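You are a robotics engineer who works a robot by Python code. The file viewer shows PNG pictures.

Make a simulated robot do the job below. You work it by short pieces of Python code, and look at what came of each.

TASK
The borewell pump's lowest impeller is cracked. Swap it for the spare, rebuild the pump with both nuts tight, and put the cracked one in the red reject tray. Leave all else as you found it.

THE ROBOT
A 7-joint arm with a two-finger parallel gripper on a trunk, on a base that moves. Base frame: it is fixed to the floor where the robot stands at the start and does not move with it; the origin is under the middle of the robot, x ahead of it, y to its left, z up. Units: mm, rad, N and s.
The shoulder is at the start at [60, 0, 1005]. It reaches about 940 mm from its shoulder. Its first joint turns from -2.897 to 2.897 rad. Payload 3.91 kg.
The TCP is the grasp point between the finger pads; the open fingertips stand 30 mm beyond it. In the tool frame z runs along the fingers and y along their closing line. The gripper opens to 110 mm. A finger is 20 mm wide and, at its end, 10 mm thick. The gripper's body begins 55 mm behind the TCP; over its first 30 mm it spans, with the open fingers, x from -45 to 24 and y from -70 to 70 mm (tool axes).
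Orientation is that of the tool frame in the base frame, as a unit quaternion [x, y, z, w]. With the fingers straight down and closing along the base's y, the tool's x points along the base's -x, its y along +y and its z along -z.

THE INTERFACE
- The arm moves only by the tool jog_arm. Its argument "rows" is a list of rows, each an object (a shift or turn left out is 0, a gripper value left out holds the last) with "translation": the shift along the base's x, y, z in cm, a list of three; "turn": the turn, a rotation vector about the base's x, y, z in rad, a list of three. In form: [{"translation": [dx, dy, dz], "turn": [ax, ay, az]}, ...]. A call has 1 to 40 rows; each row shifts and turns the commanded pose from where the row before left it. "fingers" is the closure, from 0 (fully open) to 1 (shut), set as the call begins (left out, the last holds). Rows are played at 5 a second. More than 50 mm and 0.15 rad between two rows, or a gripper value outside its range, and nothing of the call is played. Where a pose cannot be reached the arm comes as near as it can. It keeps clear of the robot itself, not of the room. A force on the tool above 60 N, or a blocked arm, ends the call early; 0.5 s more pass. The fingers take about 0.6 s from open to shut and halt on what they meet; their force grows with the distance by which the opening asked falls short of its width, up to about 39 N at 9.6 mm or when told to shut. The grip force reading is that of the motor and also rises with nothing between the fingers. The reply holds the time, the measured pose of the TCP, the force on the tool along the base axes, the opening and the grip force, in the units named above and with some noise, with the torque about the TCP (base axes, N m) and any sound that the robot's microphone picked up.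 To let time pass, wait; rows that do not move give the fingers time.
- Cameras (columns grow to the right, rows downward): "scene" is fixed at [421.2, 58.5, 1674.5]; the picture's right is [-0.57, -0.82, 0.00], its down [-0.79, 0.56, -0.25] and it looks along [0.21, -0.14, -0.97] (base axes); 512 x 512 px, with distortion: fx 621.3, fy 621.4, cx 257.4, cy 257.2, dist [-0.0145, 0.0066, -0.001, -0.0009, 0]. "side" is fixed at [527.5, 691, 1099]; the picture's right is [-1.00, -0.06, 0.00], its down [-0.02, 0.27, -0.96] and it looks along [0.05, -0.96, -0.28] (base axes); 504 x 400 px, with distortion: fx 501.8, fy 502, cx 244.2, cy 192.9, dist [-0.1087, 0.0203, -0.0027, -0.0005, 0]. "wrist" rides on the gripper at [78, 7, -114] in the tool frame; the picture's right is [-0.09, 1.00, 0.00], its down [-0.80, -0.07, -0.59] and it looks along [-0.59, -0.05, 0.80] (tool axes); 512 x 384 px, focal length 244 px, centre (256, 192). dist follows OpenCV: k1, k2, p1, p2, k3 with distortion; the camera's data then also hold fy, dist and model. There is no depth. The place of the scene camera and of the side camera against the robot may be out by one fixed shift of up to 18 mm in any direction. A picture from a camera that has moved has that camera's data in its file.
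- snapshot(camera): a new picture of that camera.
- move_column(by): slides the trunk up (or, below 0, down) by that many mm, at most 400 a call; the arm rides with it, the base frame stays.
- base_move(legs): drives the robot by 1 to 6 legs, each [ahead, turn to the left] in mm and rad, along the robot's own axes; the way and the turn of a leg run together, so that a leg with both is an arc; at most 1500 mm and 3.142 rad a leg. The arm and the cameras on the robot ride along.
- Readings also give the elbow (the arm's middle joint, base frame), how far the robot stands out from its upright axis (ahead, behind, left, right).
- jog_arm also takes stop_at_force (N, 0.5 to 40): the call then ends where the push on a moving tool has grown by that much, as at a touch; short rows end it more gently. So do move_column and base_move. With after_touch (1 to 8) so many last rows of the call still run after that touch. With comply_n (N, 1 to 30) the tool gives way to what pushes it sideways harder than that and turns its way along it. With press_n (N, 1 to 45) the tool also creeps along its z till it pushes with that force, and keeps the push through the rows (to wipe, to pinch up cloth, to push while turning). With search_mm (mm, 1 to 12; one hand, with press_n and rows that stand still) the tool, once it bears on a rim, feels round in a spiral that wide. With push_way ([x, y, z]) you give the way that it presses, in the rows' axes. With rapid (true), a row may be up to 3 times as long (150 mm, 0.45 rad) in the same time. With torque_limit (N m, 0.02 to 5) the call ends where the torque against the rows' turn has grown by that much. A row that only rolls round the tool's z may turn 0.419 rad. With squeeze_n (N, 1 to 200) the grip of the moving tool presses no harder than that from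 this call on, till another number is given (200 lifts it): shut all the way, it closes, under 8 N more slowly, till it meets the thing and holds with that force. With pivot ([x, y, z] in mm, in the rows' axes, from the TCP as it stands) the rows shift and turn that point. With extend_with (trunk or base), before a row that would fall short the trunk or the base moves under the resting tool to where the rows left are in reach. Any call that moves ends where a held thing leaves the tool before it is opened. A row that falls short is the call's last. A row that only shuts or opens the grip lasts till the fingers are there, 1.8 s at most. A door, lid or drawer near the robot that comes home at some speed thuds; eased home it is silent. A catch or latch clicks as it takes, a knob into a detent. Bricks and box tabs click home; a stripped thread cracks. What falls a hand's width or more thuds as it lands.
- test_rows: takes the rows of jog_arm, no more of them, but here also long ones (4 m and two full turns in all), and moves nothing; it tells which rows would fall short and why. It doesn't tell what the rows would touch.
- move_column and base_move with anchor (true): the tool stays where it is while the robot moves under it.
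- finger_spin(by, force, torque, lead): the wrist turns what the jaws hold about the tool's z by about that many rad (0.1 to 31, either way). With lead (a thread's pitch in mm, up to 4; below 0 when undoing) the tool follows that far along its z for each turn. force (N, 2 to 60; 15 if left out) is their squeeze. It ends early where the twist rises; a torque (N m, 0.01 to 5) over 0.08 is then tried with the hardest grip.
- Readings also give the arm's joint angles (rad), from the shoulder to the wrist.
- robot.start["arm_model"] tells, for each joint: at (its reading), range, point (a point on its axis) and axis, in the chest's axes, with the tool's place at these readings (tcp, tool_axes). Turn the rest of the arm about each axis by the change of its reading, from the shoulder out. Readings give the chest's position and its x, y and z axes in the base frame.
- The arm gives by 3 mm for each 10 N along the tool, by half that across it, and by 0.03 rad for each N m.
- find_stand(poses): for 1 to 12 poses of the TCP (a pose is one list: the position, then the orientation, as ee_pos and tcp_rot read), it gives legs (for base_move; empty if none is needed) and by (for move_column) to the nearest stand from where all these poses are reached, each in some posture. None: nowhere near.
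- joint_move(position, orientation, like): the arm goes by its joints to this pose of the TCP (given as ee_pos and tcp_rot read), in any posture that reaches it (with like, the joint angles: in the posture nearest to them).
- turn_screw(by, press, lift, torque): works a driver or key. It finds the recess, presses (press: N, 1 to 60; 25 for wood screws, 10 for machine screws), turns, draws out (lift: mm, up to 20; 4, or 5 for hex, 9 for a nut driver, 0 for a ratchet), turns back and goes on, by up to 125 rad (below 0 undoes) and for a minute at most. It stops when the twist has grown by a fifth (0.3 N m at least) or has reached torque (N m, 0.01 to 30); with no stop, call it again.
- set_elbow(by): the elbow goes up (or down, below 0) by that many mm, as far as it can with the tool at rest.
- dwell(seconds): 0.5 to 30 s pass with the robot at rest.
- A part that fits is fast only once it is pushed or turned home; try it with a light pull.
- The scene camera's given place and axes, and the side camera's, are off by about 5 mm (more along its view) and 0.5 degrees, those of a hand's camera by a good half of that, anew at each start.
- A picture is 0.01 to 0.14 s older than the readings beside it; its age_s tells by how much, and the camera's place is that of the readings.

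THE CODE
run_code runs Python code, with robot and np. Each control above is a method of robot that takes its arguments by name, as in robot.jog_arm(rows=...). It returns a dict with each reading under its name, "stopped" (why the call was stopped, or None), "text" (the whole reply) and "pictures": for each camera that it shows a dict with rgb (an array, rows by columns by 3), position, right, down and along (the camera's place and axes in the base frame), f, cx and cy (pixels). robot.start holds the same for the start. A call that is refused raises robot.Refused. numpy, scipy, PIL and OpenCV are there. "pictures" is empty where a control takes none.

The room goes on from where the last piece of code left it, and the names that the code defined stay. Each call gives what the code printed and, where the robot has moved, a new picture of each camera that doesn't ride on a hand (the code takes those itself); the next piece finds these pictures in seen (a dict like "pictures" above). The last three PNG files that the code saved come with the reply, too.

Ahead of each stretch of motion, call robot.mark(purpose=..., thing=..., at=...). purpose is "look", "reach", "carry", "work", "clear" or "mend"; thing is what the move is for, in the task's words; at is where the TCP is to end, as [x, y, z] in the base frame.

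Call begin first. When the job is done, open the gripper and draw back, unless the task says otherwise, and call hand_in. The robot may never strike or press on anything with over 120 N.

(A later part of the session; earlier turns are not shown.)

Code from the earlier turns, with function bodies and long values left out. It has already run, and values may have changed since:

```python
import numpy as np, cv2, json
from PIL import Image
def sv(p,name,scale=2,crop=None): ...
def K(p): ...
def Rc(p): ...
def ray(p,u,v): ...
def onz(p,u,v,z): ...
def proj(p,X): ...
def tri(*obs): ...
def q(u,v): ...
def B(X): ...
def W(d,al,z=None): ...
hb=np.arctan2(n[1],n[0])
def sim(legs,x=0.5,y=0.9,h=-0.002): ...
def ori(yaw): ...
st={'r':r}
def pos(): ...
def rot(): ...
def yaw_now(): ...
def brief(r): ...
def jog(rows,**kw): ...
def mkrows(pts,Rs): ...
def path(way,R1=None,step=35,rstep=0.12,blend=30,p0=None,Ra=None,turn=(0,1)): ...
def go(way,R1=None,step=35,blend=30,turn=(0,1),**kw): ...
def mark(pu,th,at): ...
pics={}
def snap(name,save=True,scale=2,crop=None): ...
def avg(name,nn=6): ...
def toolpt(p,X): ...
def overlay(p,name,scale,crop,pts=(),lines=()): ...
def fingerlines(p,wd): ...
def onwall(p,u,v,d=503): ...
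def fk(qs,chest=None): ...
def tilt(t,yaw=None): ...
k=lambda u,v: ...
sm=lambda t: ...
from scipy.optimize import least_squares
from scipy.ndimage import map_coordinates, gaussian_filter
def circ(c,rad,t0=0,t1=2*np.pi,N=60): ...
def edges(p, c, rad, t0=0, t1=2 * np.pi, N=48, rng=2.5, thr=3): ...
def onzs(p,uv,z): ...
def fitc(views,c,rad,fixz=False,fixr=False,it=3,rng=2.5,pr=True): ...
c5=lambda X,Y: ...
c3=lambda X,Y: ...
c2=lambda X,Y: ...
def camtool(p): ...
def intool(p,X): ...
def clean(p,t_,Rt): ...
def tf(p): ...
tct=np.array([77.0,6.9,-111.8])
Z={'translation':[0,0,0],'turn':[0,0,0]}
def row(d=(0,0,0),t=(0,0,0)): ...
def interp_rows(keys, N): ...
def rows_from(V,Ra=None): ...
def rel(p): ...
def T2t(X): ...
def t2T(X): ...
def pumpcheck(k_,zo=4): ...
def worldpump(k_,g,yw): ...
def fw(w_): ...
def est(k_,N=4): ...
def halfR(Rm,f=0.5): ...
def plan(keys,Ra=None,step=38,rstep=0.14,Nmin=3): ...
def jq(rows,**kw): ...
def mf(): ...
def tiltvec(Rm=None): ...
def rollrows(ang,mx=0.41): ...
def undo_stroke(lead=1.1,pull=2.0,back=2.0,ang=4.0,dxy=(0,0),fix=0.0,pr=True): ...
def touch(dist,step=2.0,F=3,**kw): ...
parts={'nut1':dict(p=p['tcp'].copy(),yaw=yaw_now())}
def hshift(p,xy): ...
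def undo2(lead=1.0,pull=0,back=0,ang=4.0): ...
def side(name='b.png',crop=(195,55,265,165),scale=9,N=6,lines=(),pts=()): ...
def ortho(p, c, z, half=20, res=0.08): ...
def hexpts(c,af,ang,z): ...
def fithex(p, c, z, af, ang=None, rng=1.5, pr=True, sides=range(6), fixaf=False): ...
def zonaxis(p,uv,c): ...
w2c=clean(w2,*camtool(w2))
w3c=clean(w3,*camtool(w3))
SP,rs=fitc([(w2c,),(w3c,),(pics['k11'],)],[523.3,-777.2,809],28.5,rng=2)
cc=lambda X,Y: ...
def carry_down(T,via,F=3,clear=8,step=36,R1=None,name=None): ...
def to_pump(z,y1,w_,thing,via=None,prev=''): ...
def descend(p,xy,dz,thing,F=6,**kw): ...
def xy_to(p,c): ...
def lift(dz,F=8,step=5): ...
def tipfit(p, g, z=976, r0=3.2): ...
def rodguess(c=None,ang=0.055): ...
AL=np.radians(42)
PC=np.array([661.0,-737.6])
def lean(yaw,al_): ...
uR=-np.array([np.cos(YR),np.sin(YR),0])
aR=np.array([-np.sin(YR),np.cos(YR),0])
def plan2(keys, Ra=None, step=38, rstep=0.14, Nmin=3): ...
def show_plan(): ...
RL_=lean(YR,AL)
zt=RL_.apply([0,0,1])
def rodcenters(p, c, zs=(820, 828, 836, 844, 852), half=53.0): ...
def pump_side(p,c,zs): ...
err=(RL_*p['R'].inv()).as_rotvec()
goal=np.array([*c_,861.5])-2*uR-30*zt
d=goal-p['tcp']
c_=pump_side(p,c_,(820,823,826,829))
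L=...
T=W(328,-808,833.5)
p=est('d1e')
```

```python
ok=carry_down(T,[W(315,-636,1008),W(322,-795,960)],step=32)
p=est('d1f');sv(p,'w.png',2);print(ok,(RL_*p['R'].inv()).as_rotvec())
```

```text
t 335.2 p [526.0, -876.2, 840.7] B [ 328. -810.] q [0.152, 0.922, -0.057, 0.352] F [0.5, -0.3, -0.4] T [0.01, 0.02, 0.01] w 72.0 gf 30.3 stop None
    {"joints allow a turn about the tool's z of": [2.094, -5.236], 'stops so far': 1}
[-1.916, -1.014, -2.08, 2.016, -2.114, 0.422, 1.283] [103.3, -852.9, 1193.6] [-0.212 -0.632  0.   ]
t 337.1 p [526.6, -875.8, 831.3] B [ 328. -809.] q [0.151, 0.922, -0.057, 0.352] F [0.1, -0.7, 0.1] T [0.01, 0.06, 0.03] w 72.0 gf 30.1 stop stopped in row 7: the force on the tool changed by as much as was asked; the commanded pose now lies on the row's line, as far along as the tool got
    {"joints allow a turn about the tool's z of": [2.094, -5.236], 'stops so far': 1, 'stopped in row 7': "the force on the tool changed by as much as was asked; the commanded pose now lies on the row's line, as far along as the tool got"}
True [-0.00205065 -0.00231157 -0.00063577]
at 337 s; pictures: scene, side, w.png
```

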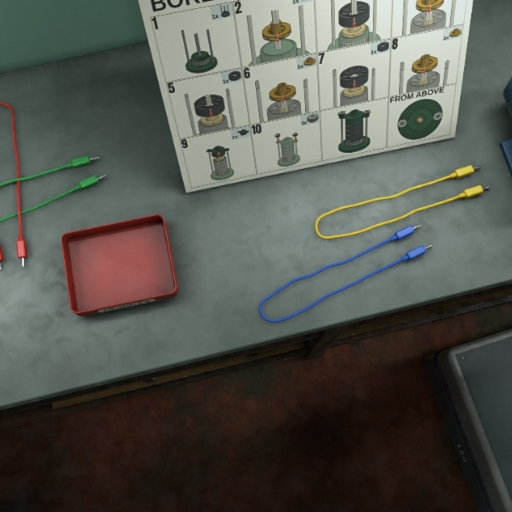

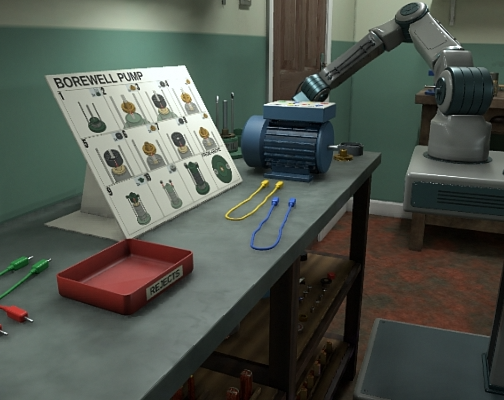

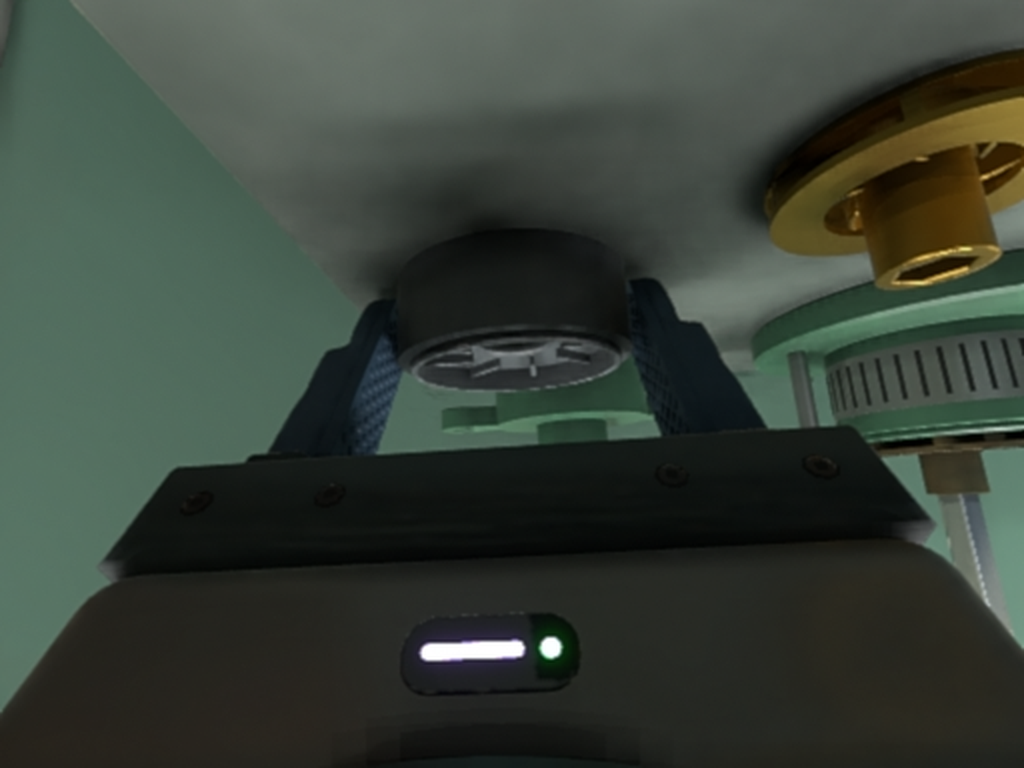

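```python
parts['D1'].update(p=p['tcp'].copy(),R=p['R'])
PS=np.array([662.3,-737.5])
GI1=np.array([*PS,870.5])-5*uR-30*zt;PRE=GI1-42*zt
mark('clear','lowest diffuser',pos()+[0,0,40]);jq([Z],fingers=fw(82))
rows=path([pos()+[0,0,45],W(320,-700,925),W(330,-636,930),PRE],step=32,blend=30,p0=p['tcp'])
print(robot.test_rows(rows=rows)['text'])
mark('reach','cracked impeller',PRE);jog(rows)
p=est('i1a',6);c_=pump_side(p,PS,(838,842,846,850,854,858));print(c_,intool(p,[*c_,872]),(RL_*p['R'].inv()).as_rotvec())
p2=dict(p);p2['rgb']=(255*(p['rgb']/255.)**0.75).astype(np.uint8)
L=[circ([*c_,878],10),circ([*c_,861],28),circ([*c_,852],36)]
overlay(p2,'a.png',7,(170,60,350,200),lines=L)
```

```text
every row is in reach
t 339.8 p [622.0, -725.2, 924.4] B [ 363. -635.] q [0.151, 0.922, -0.057, 0.351] F [0.0, -0.4, -0.2] T [-0.01, 0.01, -0.02] w 82.0 gf 0.0 stop None
    {"joints allow a turn about the tool's z of": [1.745, -4.712], 'stops so far': 1}
[ 661.76298032 -737.0334662 ] [ 2.72130924  1.13863503 66.88184546] [-0.00282047 -0.00459277 -0.00034251]
at 340 s; pictures: scene, side, a.png
```

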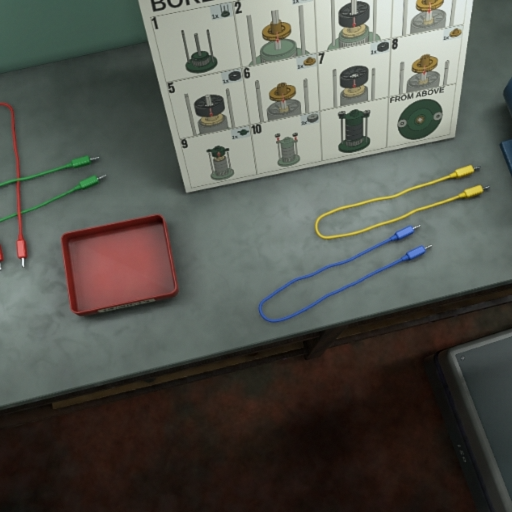

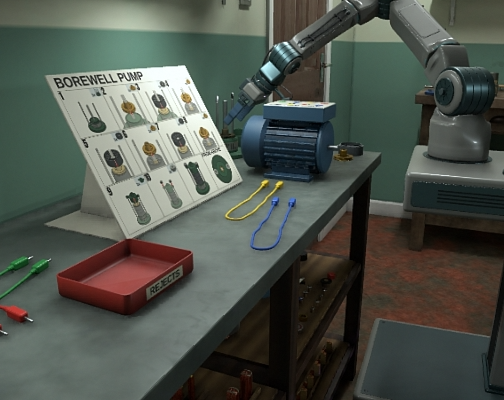

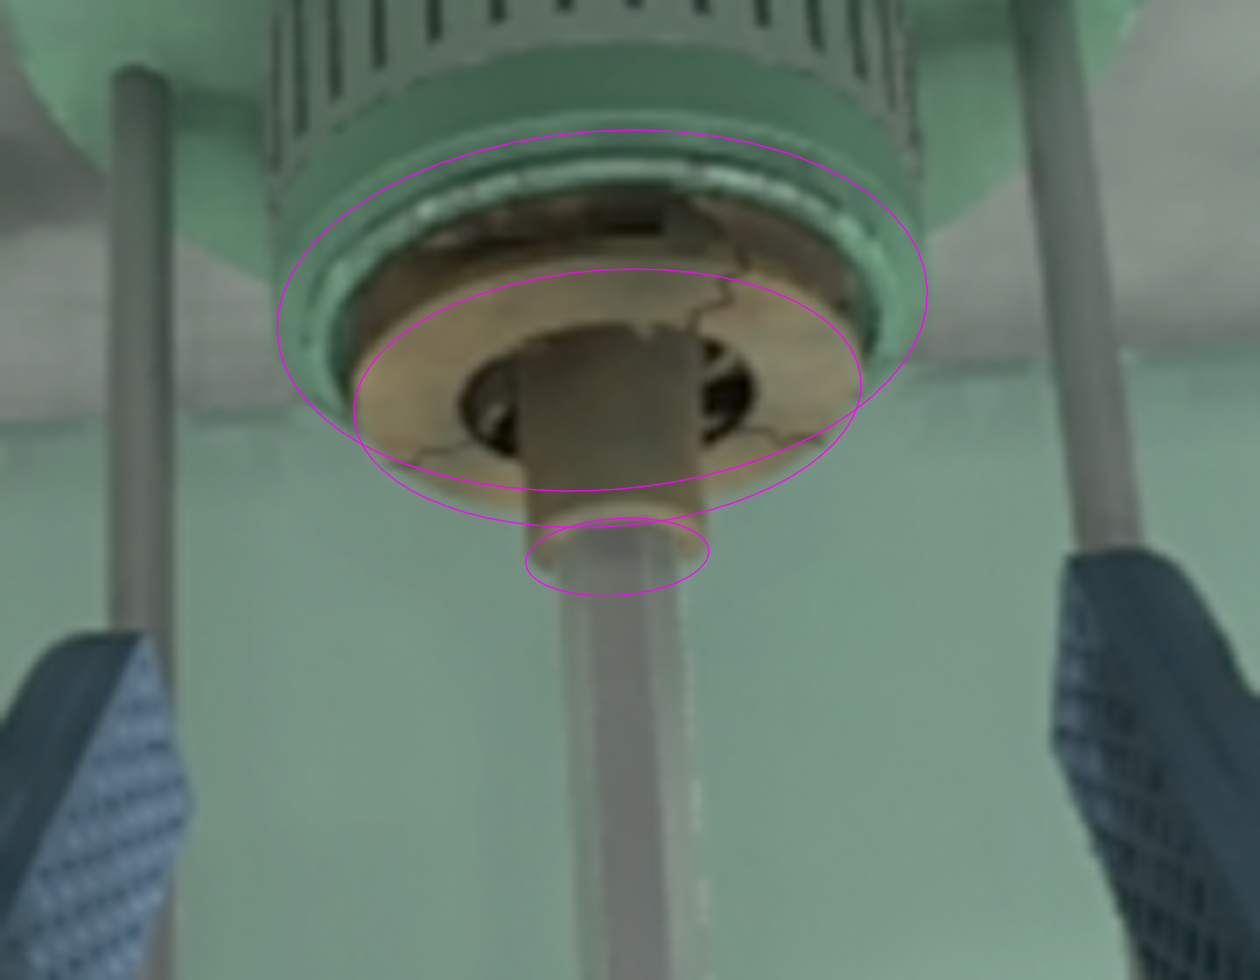

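```python
goal=np.array([*c_,869.0])-5*uR-30*zt;d=goal-p['tcp'];print(d,p['R'].inv().apply(d))
mark('reach','cracked impeller',goal)
err=(RL_*p['R'].inv()).as_rotvec()
jq([row(d*0.1,0.5*err)],fingers=fw(32))
jog([row(d*x) for x in (0.1,0.15,0.17,0.17,0.14,0.1,0.07)],stop_at_force=4)
p=est('i1b',6);c_=pump_side(p,c_,(828,832,836,840,844));print(c_,intool(p,[*c_,872]),(RL_*p['R'].inv()).as_rotvec())
p2=dict(p);p2['rgb']=(255*(p['rgb']/255.)**0.75).astype(np.uint8)
L=[circ([*c_,878],10),circ([*c_,861],28),circ([*c_,852],36)]
overlay(p2,'a.png',7,(170,80,350,220),lines=L)
```

```text
[ 26.34514482  -7.57241312 -32.45174799] [ 1.14128831  1.16711808 42.44831375]
t 342.6 p [647.2, -731.8, 890.6] B [ 389. -632.] q [0.15, 0.921, -0.057, 0.354] F [0.2, -1.1, 0.4] T [-0.01, 0.03, 0.0] w 32.2 gf 0.0 stop None
    {"joints allow a turn about the tool's z of": [1.745, -4.712], 'stops so far': 1}
[ 662.74429016 -737.2053723 ] [-0.16973109 -0.8837883  25.33350348] [-0.00026967  0.00034839 -0.00099863]
at 343 s; pictures: scene, side, a.png
```

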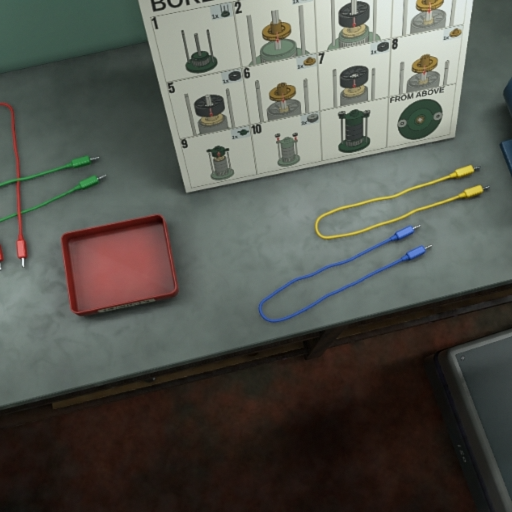

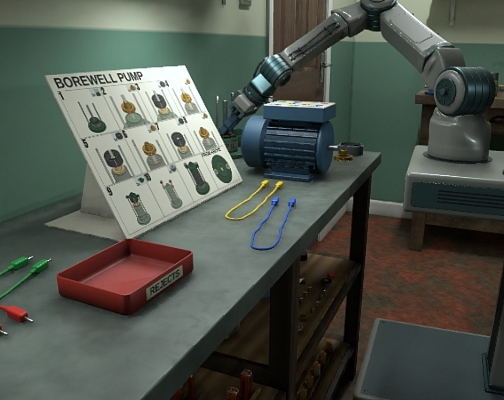

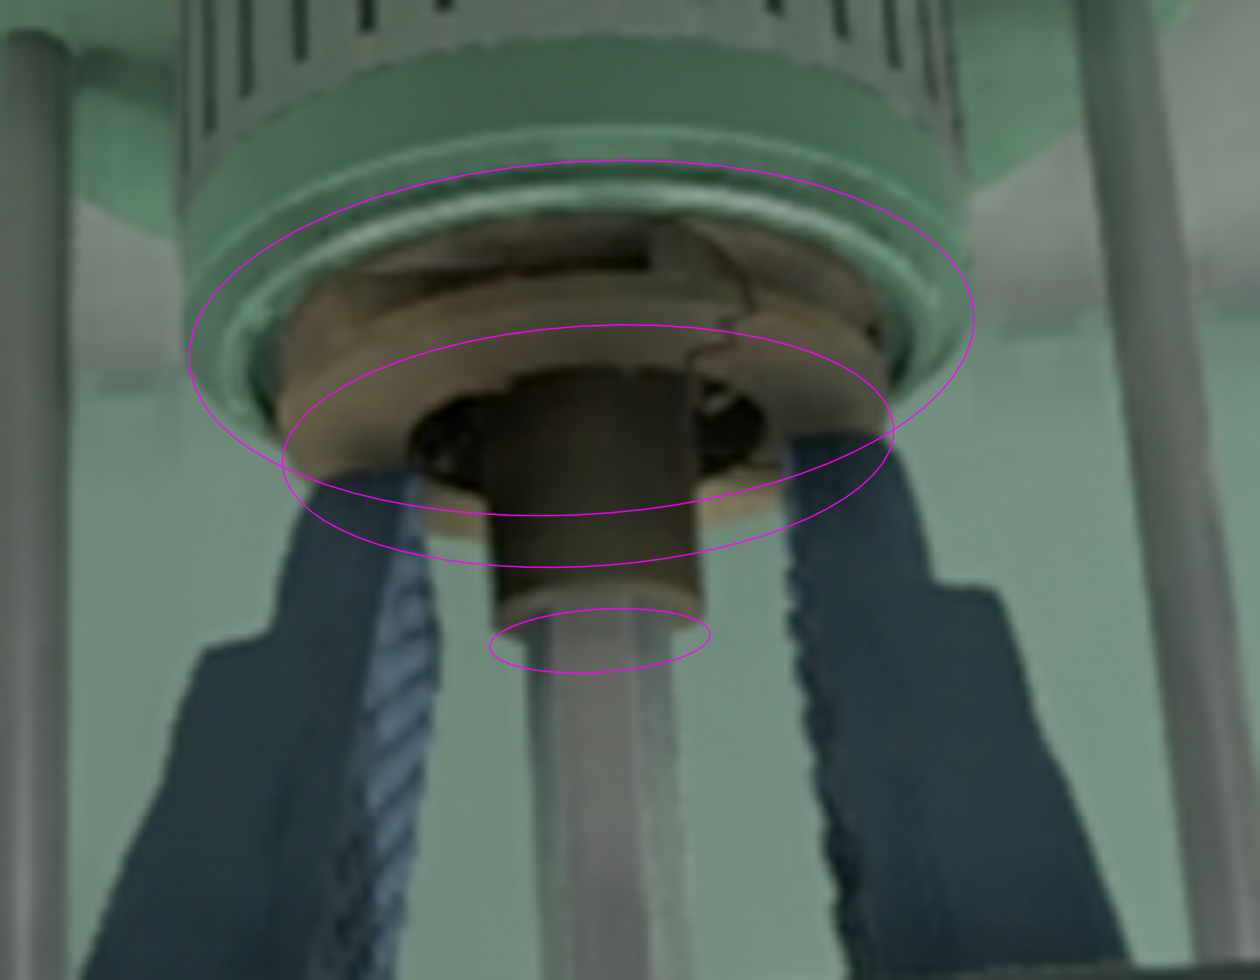

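```python
jog([row(-0.7*aR),Z,Z],fingers=fw(14))
p=est('i1c',6);parts['I1']=dict(grip=p['tcp'].copy(),axis=c_.copy())
T=W(254,-803,839);mark('carry','cracked impeller',T)
r=lift(121,F=6)
p=est('i1d',6);sv((255*(np.hstack([pics[k_]['rgb'][0:240,150:370] for k_ in ['i1c','i1d']])/255.)**0.75).astype(np.uint8),'a.png',3.6)
```

```text
t 343.6 p [645.7, -731.3, 891.9] B [ 387. -632.] q [0.15, 0.921, -0.057, 0.354] F [0.6, -0.2, 0.8] T [-0.01, -0.02, -0.03] w 19.4 gf 19.9 stop None
    {'mean force': [0.35, 0.15, 0.17], "joints allow a turn about the tool's z of": [1.745, -4.712], 'stops so far': 1}
t 349.4 p [647.1, -733.3, 1012.4] B [ 389. -633.] q [0.151, 0.921, -0.057, 0.354] F [0.2, 0.4, -1.7] T [-0.01, 0.0, 0.01] w 19.4 gf 19.8 stop None
    {'mean force': [-0.11, -0.05, -1.12], "joints allow a turn about the tool's z of": [1.92, -4.014], 'stops so far': 1}
at 349 s; pictures: scene, side, a.png
```

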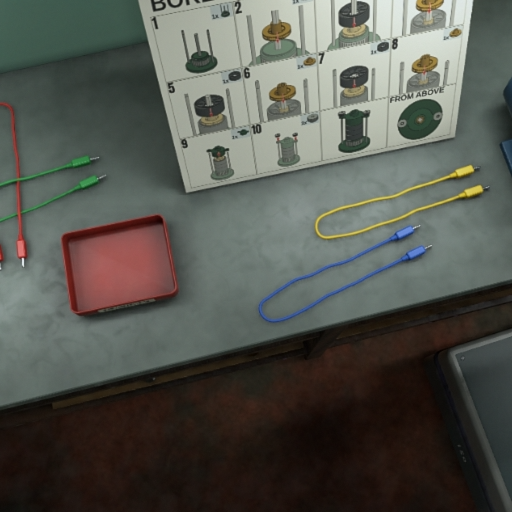

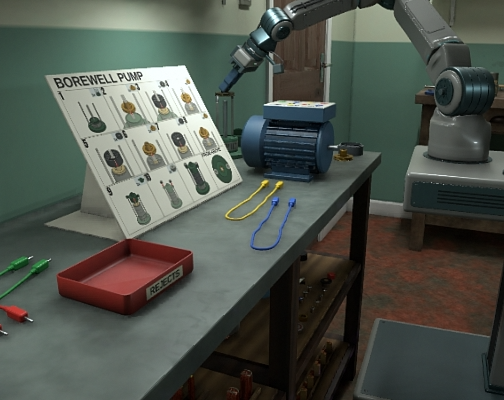

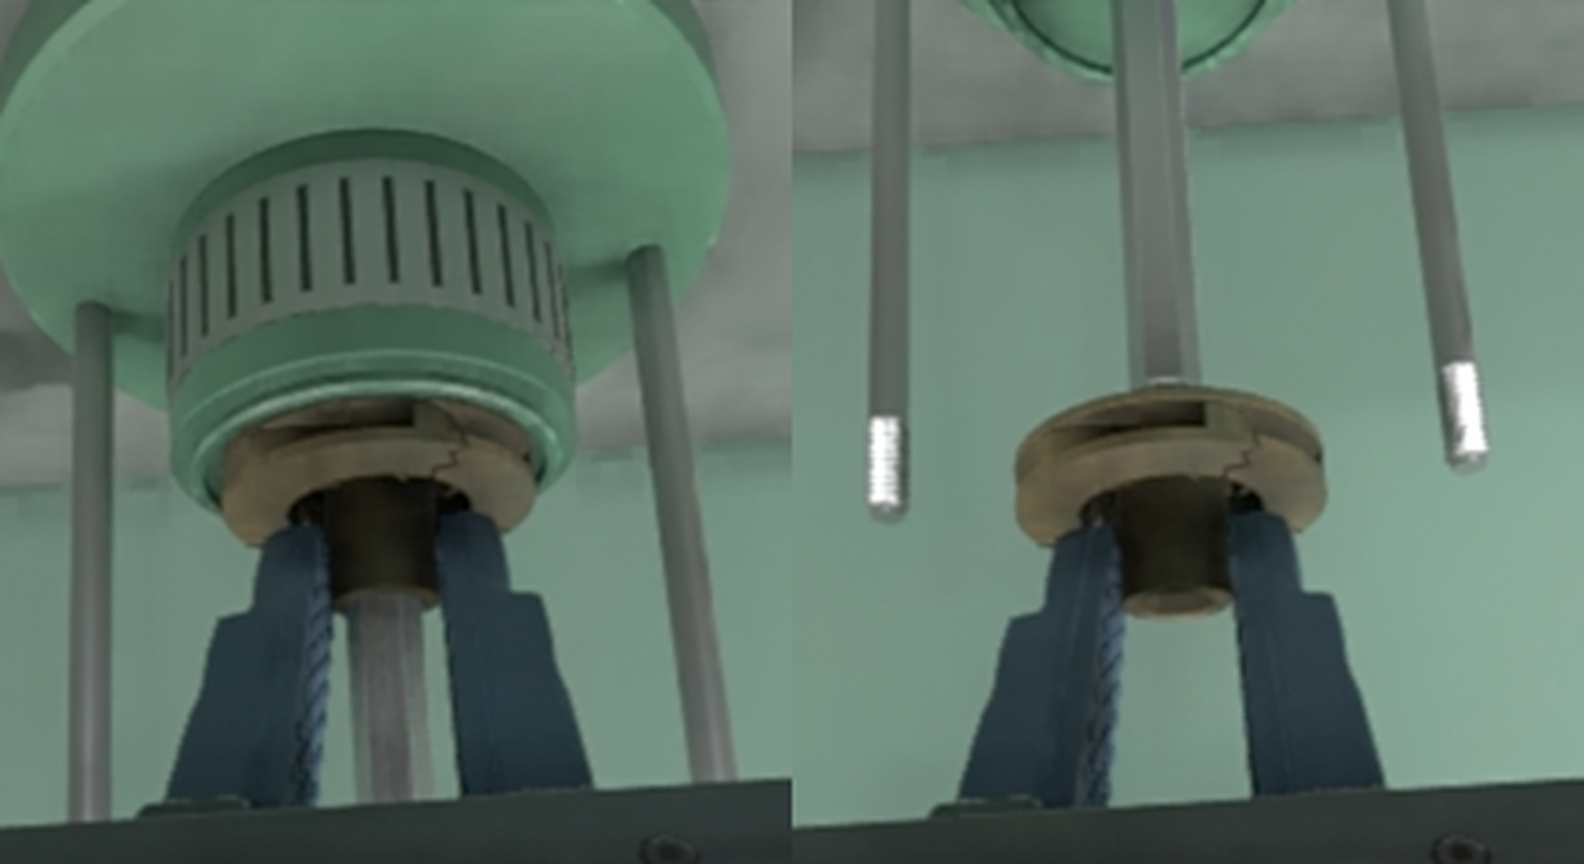

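```python
ok=carry_down(T,[W(315,-636,1014),W(258,-790,960)],step=32)
p=est('i1e');sv((255*(p['rgb']/255.)**0.75).astype(np.uint8),'w.png',2);print(ok,(RL_*p['R'].inv()).as_rotvec())
# the spare: place and hex angle from the earlier pictures
for k_ in ['k11','k12']:
    p_=pics[k_];c_,r_=fitc([(p_,)],[*SP[:2],826],9.9,fixz=True,rng=4)
    fithex(p_,c_,826,12.7,ang=-0.09,sides=[k2 for k2 in range(6) if proj(p_,hexpts(c_,12.7,-0.09,826)[[k2-1 if k2 else 5,k2]])[:,1].min()>2])
for p_ in (w2c,w3c): 
    c_,r_=fitc([(p_,)],[*SP[:2],826],9.9,fixz=True,rng=3);fithex(p_,c_,826,12.7,ang=-0.09)
for k_,c0 in [('i3e',parts['I4']['p']),('i2e',parts['I3']['p'])]:
    p_=pics[k_];c_,r_=fitc([(p_,)],[*c0[:2],826],9.9,fixz=True,rng=4);fithex(p_,c_,826,12.7)
```

```text
t 352.3 p [459.3, -840.1, 847.2] B [ 253. -800.] q [0.15, 0.921, -0.057, 0.354] F [-1.6, 0.6, -1.1] T [-0.02, 0.0, 0.0] w 19.4 gf 19.4 stop None
    {"joints allow a turn about the tool's z of": [1.92, -5.061], 'stops so far': 1}
[-1.696, -1.066, -1.922, 2.253, -2.222, 0.56, 1.312] [36.7, -858.6, 1177.0] [-0.211 -0.635  0.   ]
t 354.0 p [460.1, -842.9, 839.9] B [ 254. -803.] q [0.15, 0.921, -0.058, 0.355] F [0.6, 0.7, 0.6] T [-0.03, -0.03, -0.01] w 19.4 gf 19.3 stop stopped in row 6: the force on the tool changed by as much as was asked; the commanded pose now lies on the row's line, as far along as the tool got
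    {"joints allow a turn about the tool's z of": [1.92, -5.061], 'stops so far': 1, 'stopped in row 6': "the force on the tool changed by as much as was asked; the commanded pose now lies on the row's line, as far along as the tool got"}
True [0.00032281 0.00199269 0.0002529 ]
c [ 523.36 -781.18  826.  ] B [ 291.2 -722.3] r 9.48 n [31] med 0.18
hex c [ 523.51 -780.1 ] ang deg -5.5 af 11.34 score 13.87
c [ 523.28 -777.96  826.  ] B [ 290.  -719.3] r 9.88 n [22] med 0.36
hex c [ 521.64 -777.14] ang deg -8.7 af 12.42 score 9.45
c [ 523.64 -778.13  826.  ] B [ 290.4 -719.3] r 5.9 n [48] med 0.11
hex c [ 523.68 -778.11] ang deg -5.0 af 11.39 score 7.66
c [ 523.   -778.71  826.  ] B [ 290.  -720.1] r 6.02 n [48] med 0.1
hex c [ 523.01 -778.7 ] ang deg -5.0 af 11.54 score 8.45
c [ 320.68 -701.63  826.  ] B [  73.5 -721. ] r 8.5 n [31] med 0.28
hex c [ 320.57 -700.88] ang deg 0.1 af 12.89 score 7.14
c [ 386.05 -729.76  826.  ] B [ 144.6 -723.7] r 9.56 n [47] med 0.16
hex c [ 386.   -729.41] ang deg 1.6 af 12.51 score 12.55
at 354 s; pictures: scene, side, w.png
```

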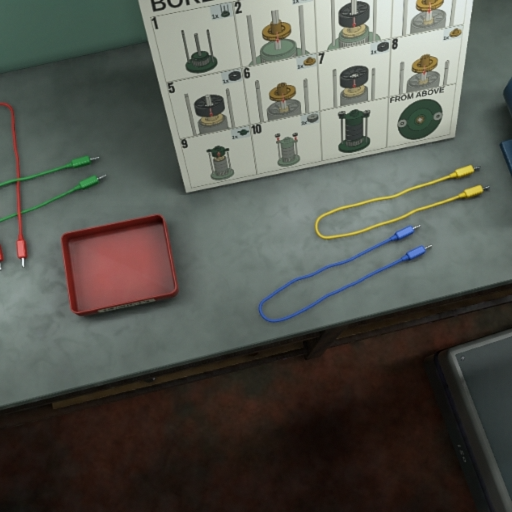

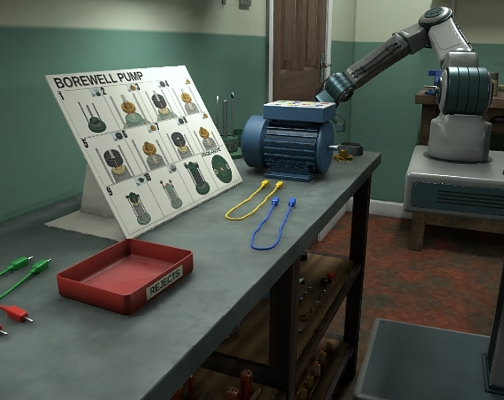

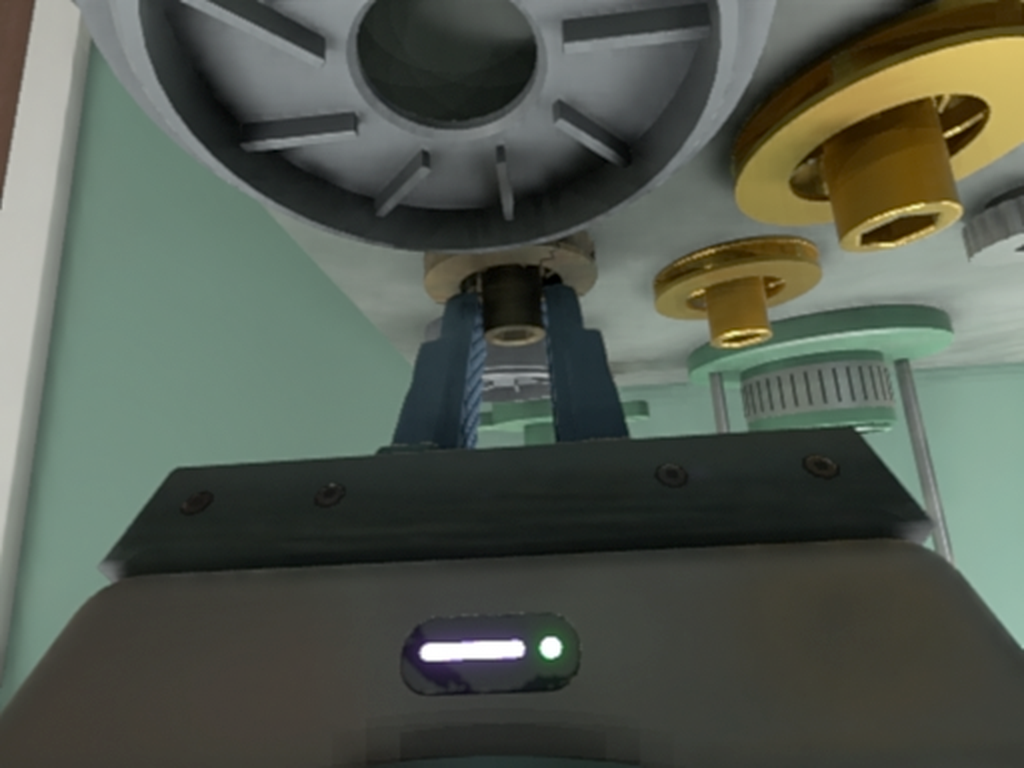

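```python
parts['I1'].update(p=p['tcp'].copy(),R=p['R'],c=toolpt(p,(-0.2,0,25.3))[:2])
YSP=hb-np.radians(5.2);RS_=lean(YSP,AL);zs_=RS_.apply([0,0,1]);uS=-np.array([np.cos(YSP),np.sin(YSP),0])
SPC=np.array([523.3,-778.4])
GS=np.array([*SPC,817.3])-5*uS-30*zs_;PRE=GS-28*zs_
mark('clear','cracked impeller',pos()+[0,0,30]);jq([Z],fingers=fw(34))
rows=path([pos()+[0,0,36],PRE+[0,0,16]+8*uS,PRE],RS_,step=22,blend=18,p0=p['tcp'],Ra=p['R'],turn=(0.15,1))
print(robot.test_rows(rows=rows)['text'])
mark('reach','spare impeller',PRE);jog(rows)
p=est('s1',6);print((RS_*p['R'].inv()).as_rotvec())
def gam(p,g=0.75):
    q_=dict(p);q_['rgb']=(255*(p['rgb']/255.)**g).astype(np.uint8);return q_
def implines(c,z0): return [circ([*c[:2],z0],28),circ([*c[:2],z0+9],28),circ([*c[:2],z0+9],16.6),circ([*c[:2],z0+26],10)]
overlay(gam(p),'a.png',8,(180,70,340,200),lines=implines(SPC,799))
```

```text
every row is in reach
t 356.5 p [493.0, -765.4, 860.5] B [ 257. -718.] q [0.212, 0.909, -0.081, 0.349] F [0.0, 0.1, -0.4] T [-0.02, 0.03, -0.03] w 34.7 gf 0.0 stop None
    {"joints allow a turn about the tool's z of": [1.571, -5.411], 'stops so far': 1}
[-0.00010299  0.00122437 -0.00228412]
at 356 s; pictures: scene, side, a.png
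```

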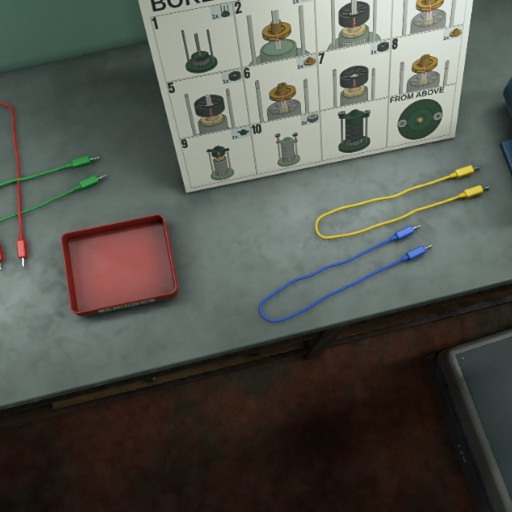

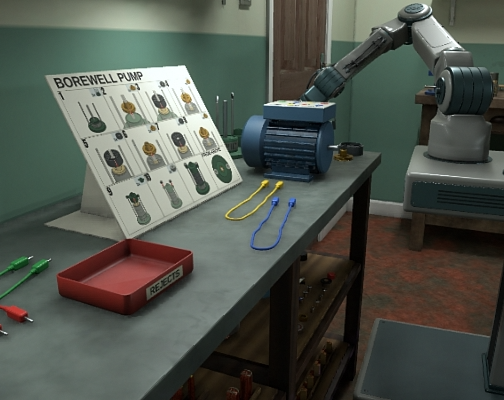

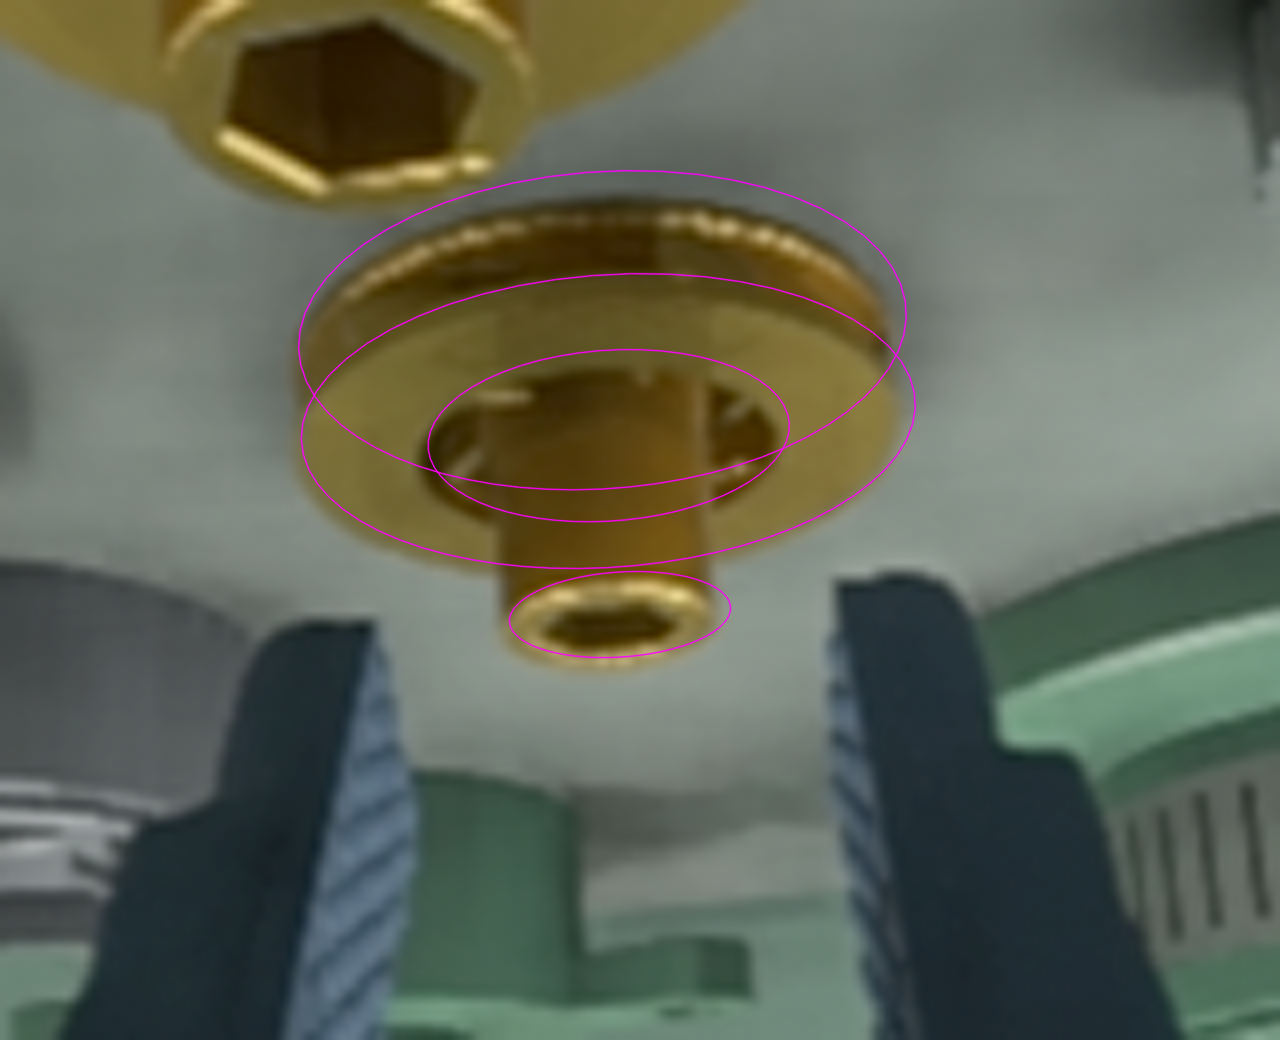

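```python
def edgepts(p,X,Tn,rng=1.5,thr=3,sig=0.5):
    u=proj(p,X);tg=proj(p,X+Tn*0.1)-u;tg/=np.linalg.norm(tg,axis=1)[:,None];nr=np.c_[tg[:,1],-tg[:,0]]
    key=('sm',sig)
    if key not in p: p[key]=gaussian_filter(p['rgb'].astype(float),(sig,sig,0))
    im=p[key];s=np.arange(-rng-0.5,rng+0.51,0.1)
    xy=u[:,None]+s[None,:,None]*nr[:,None]
    pr=np.stack([map_coordinates(im[:,:,ch],[xy[...,1],xy[...,0]],order=3,prefilter=False,mode='nearest') for ch in range(3)],-1)
    g=np.linalg.norm(pr[:,10:]-pr[:,:-10],axis=2);j=g.argmax(1);i=np.arange(len(X))
    ok=(g[i,j]>thr)&(j>0)&(j<g.shape[1]-1)&(u[:,0]>2)&(u[:,0]<509)&(u[:,1]>2)
    return xy[i,j+5],nr,ok
def hidden(p,X,wd):
    # True where a finger or the rail hides the point
    Xt=p['R'].inv().apply(X-p['tcp']);h=np.zeros(len(X),bool)
    for t in np.linspace(0.0,0.75,60):
        Q=Xt+(tct-Xt)*t;ay=np.abs(Q[:,1])
        h|=(np.abs(Q[:,0])<11.5)&(Q[:,2]<31.5)&(Q[:,2]>-56)&(ay>wd/2-0.8)&(ay<wd/2+np.where(Q[:,2]>4,12.5,19))
        h|=(Q[:,0]<25.5)&(Q[:,2]<-54.5)
    return h
def modelpts(p,c,model):
    v=p['position'][:2]-c[:2];t0=np.arctan2(v[1],v[0]);X=[];Tn=[]
    for m in model:
        if m[0]=='c':
            _,rad,dz,a0,a1=m
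            for sg in (-1,1):
                t=t0+sg*np.radians(np.linspace(a0,a1,max(3,int((a1-a0)*rad/120))))
                X.append(np.c_[c[0]+rad*np.cos(t),c[1]+rad*np.sin(t),np.full(len(t),c[2]+dz)]);Tn.append(np.c_[-np.sin(t),np.cos(t),0*t])
        else:
            _,rad,z0,z1=m;al_=np.arccos(rad/np.linalg.norm(v));z=np.linspace(z0,z1,max(3,int((z1-z0)/1.0)))
            for sg in (-1,1):
                t=t0+sg*al_;X.append(np.c_[np.full(len(z),c[0]+rad*np.cos(t)),np.full(len(z),c[1]+rad*np.sin(t)),c[2]+z]);Tn.append(np.tile([0,0,1.],(len(z),1)))
    return np.vstack(X),np.vstack(Tn)
def fitmodel(p,c,model,wd,fixz=False,rngs=(3,2,1.3,1.0),name=None,scale=7,crop=None):
    c=np.array(c,float)
    for rng in rngs:
        X,Tn=modelpts(p,c,model);e,nr,ok=edgepts(p,X,Tn,rng);ok&=~hidden(p,X,wd)
        def res(x): 
            x=np.r_[x[:2],0 if fixz else x[2]];return ((proj(p,X[ok]+x)-e[ok])*nr[ok]).sum(1)
        s_=least_squares(res,np.zeros(3),loss='cauchy',f_scale=0.5 if rng>1.5 else 0.3);c=c+np.r_[s_.x[:2],0 if fixz else s_.x[2]]
    if name:
        uv=proj(p,c)[0].astype(int);crop=crop or (uv[0]-70,max(0,uv[1]-55),uv[0]+70,max(0,uv[1]-55)+120)
        X,_=modelpts(p,c,model);a_=gam(p)['rgb'][crop[1]:crop[3],crop[0]:crop[2]];im=cv2.resize(a_,None,fx=scale,fy=scale,interpolation=cv2.INTER_CUBIC)
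        for u,o_ in zip(proj(p,X),ok):
            cv2.circle(im,tuple((((u-np.array(crop[:2])+0.5)*scale-0.5)*16).astype(int)),24,(255,0,255) if o_ else (0,160,255),-1,cv2.LINE_AA,4)
        st[name]=im
    return c,int(ok.sum()),float(np.median(np.abs(s_.fun)).round(2))
IMP_T=[('c',28,0,0,85),('l',28,1,8),('c',28,9,85,140),('c',16.5,9,0,125),('l',10,14,24),('c',10,26,90,180)]
pI=pics['i1d'];cI=fitmodel(pI,toolpt(pI,(-0.2,0,25.3))-[0,0,22.5],IMP_T,19.4,name='A',scale=6);print(cI,intool(pI,cI[0]))
cS=fitmodel(p,[*SPC,800],IMP_T,34.7,name='B',scale=6);print(cS,intool(p,cS[0]))
Image.fromarray(np.hstack([st['A'],st['B']])).save('a.png')
```

```text
(array([ 663.61180295, -738.69139844,  970.89661865]), 90, 0.1) [14.41971017  0.0779385  43.0225106 ]
(array([ 525.63984176, -780.8660288 ,  798.85359961]), 128, 0.18) [14.0011854  -0.59124569 71.28634188]
at 356 s; pictures: a.png
```

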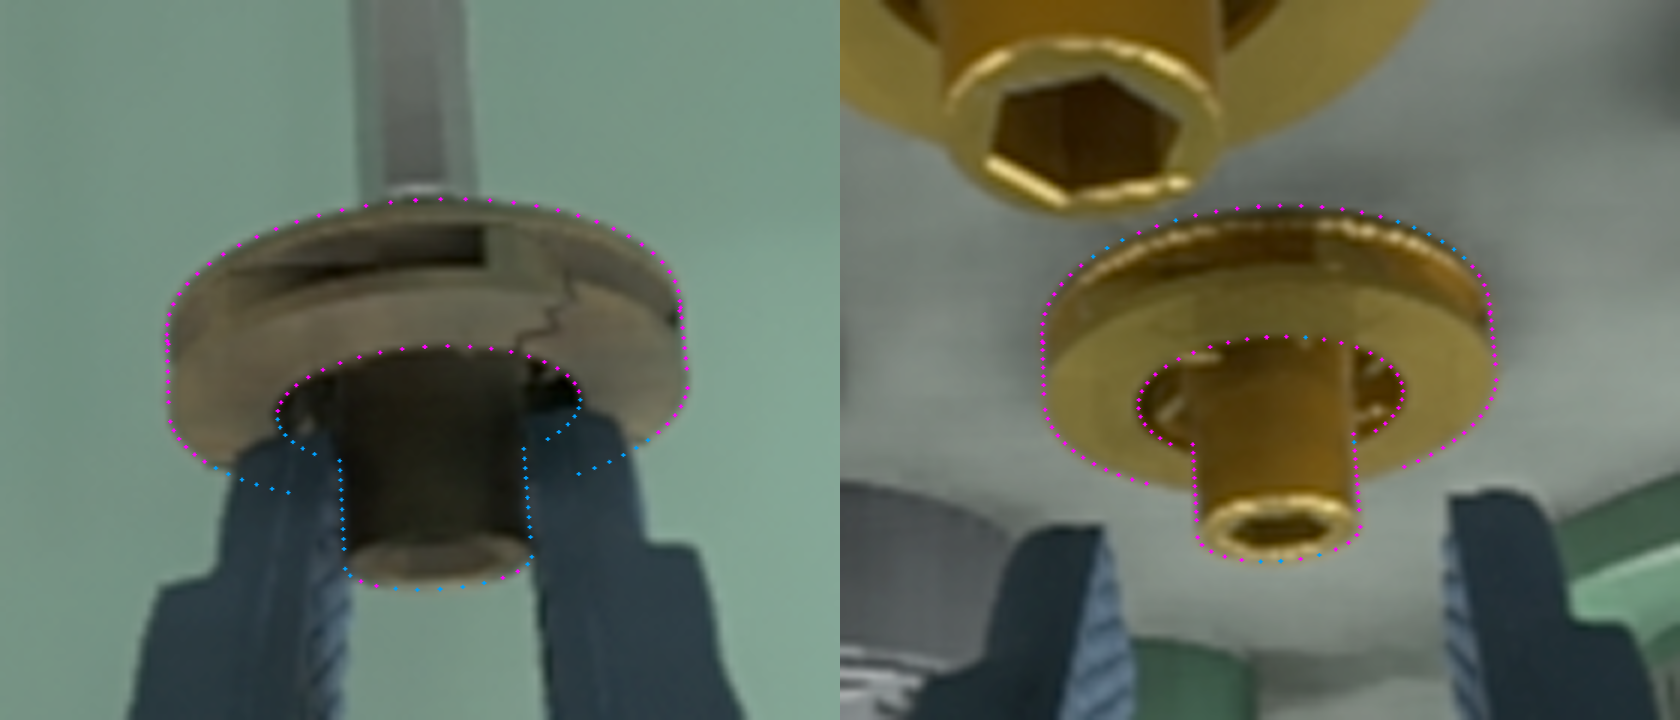

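```python
REF_I=intool(pI,cI[0])
d=p['R'].apply(intool(p,cS[0])-REF_I);print(d)
mark('reach','spare impeller',pos()+d)
jog([row(d*x) for x in (0.15,0.22,0.22,0.2,0.13,0.08)],stop_at_force=4)
p=est('s2',4);c2_=fitmodel(p,toolpt(p,REF_I),IMP_T,34.7,name='A',scale=6);e_=intool(p,c2_[0])-REF_I;print(c2_,e_)
if np.abs(e_).max()<2.0:
    jog([row(p['R'].apply([0,e_[1]*0.7,0])),Z,Z,Z],fingers=fw(12))
    p=est('s3',4);c2_=fitmodel(p,toolpt(p,REF_I),IMP_T,19.4,name='B',scale=6);print(c2_,intool(p,c2_[0])-REF_I,(RS_*p['R'].inv()).as_rotvec())
    Image.fromarray(np.hstack([st['A'],st['B']])).save('a.png')
```

```text
[ 16.98312343  -9.07606404 -20.70424376]
t 358.3 p [511.3, -773.9, 840.0] B [ 277. -720.] q [0.212, 0.909, -0.081, 0.349] F [0.3, 1.0, -0.2] T [-0.02, 0.01, 0.01] w 34.7 gf 0.1 stop None
    {"joints allow a turn about the tool's z of": [1.571, -5.411], 'stops so far': 1}
(array([ 526.29507058, -781.2256542 ,  797.36380327]), 102, 0.25) [ 0.45218445 -0.41641269 -0.38483026]
t 359.4 p [510.1, -773.1, 839.3] B [ 276. -720.] q [0.212, 0.909, -0.08, 0.35] F [0.2, 0.7, -0.2] T [0.05, 0.0, 0.03] w 19.4 gf 27.6 stop None
    {'mean force': [0.08, 0.29, 0.12], "joints allow a turn about the tool's z of": [1.571, -5.411], 'stops so far': 1}
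(array([ 525.10220413, -780.72714894,  797.63700206]), 77, 0.22) [ 0.71126474 -0.0788494  -1.09864226] [-0.00193168  0.00318338 -0.00278057]
at 359 s; pictures: scene, side, a.png
```

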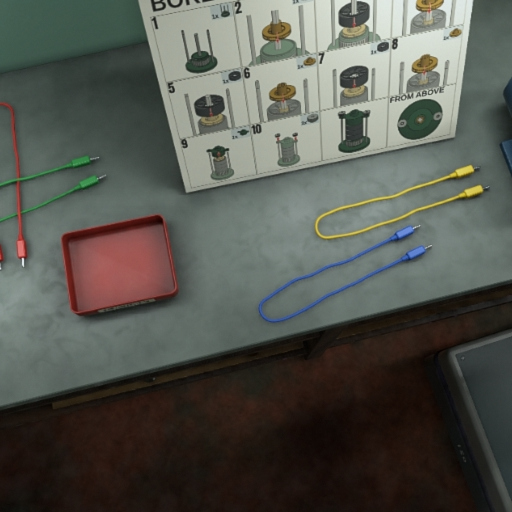

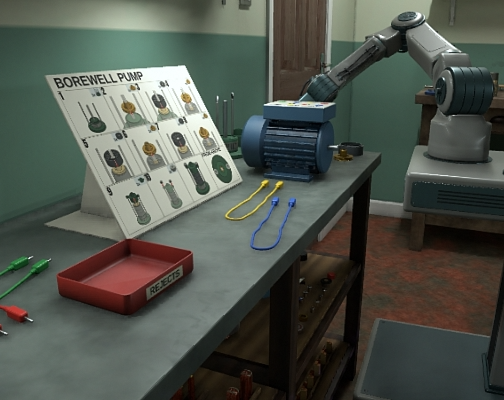

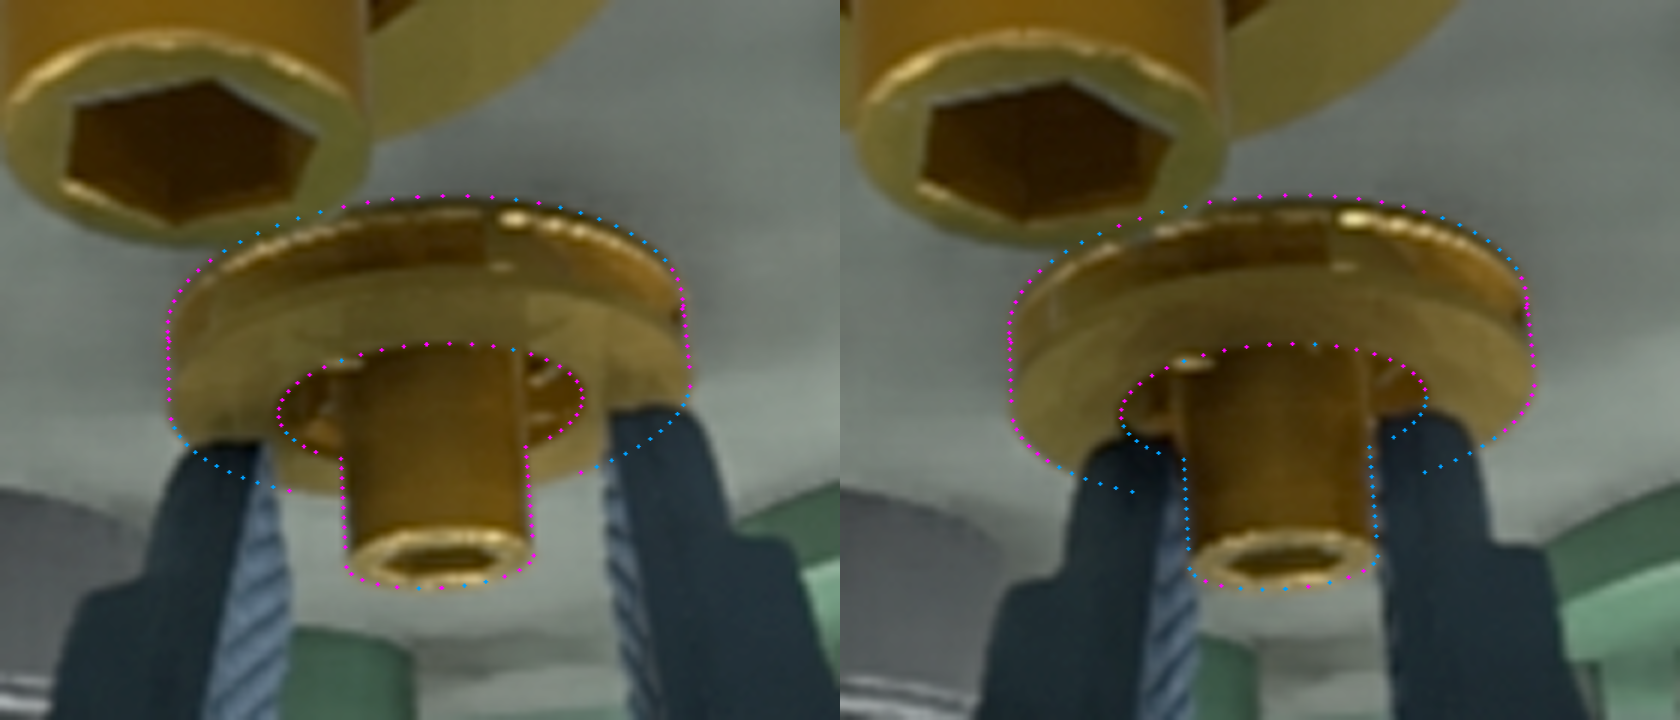

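```python
HOV=pics['i1d']['tcp'].copy()
def rodsfit(p,c,zs,wd):
    # axis of the pump from the silhouettes of both rods
    c=np.array(c[:2],float)
    for rng in (4,2,1.2,1.0):
        X=[];
        for sg in (-1,1):
            g=c+sg*53*aR[:2];v=p['position'][:2]-g;t0=np.arctan2(v[1],v[0]);al_=np.arccos(4/np.linalg.norm(v))
            for s2 in (-1,1):
                t=t0+s2*al_;X+= [[g[0]+4*np.cos(t),g[1]+4*np.sin(t),z] for z in zs]
        X=np.array(X);Tn=np.tile([0,0,1.],(len(X),1));e,nr,ok=edgepts(p,X,Tn,rng);ok&=~hidden(p,X,wd)
        grp=np.repeat(np.arange(4),len(zs));w_=np.array([1/max(1,(ok&(grp==g_)).sum()) for g_ in grp])**0.5*3
        s_=least_squares(lambda x:((proj(p,X[ok]+np.r_[x,0])-e[ok])*nr[ok]).sum(1)*w_[ok],np.zeros(2),loss='soft_l1',f_scale=0.5);c=c+s_.x
    return c,[int((ok&(grp==g_)).sum()) for g_ in range(4)]
def hd(v): return np.array([np.array(v)[:2]@(-uR[:2]),np.array(v)[:2]@aR[:2]]).round(2)   # (toward wall, to the left)
for k_,zs in [('i1c',np.arange(850,885,1.5)),('i1d',np.arange(925,956,1.5))]:
    q_=pics[k_];c_,cnt=rodsfit(q_,PS,zs,19.4);print(k_,c_,cnt,'part minus rods',hd(toolpt(q_,REF_I)[:2]-c_))
mark('carry','spare impeller',HOV)
rows=path([pos()+[0,0,70],W(305,-650,1010),W(345,-634,1016),HOV],RL_,step=32,blend=40,p0=p['tcp'],Ra=p['R'],turn=(0.1,0.8))
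t_=robot.test_rows(rows=rows)['text'];print(t_)
if 'every row' in t_:
    jog(rows);p=est('s4',8);print((RL_*p['R'].inv()).as_rotvec())
    c2_=fitmodel(p,toolpt(p,REF_I),IMP_T,19.4,name='A',scale=6);print(c2_,intool(p,c2_[0])-REF_I)
    c_,cnt=rodsfit(p,PS,np.arange(925,956,1.5),19.4);print(c_,cnt,'part minus rods',hd(c2_[0][:2]-c_))
    sv((255*(np.hstack([pics[k_]['rgb'][0:200,150:370] for k_ in ['i1d','s4']])/255.)**0.75).astype(np.uint8),'a.png',3.6)
```

```text
i1c [ 662.2829186  -737.49962564] [24, 24, 21, 24] part minus rods [0.75 0.22]
i1d [ 662.99444296 -737.80790863] [21, 21, 20, 21] part minus rods [ 0.87 -0.64]
every row is in reach
t 361.9 p [646.7, -732.5, 1011.4] B [ 389. -632.] q [0.152, 0.921, -0.06, 0.354] F [-0.2, -0.3, -1.0] T [0.04, 0.03, -0.01] w 19.4 gf 26.9 stop None
    {"joints allow a turn about the tool's z of": [1.92, -4.014], 'stops so far': 1}
[ 0.0030515  -0.00037725  0.00309082]
(array([ 662.63468188, -737.46880543,  970.33944099]), 92, 0.22) [ 0.54250879 -0.02403533 -0.79319751]
[ 662.46244023 -737.40963174] [21, 21, 17, 21] part minus rods [ 0.18 -0.  ]
at 362 s; pictures: scene, side, a.png
```

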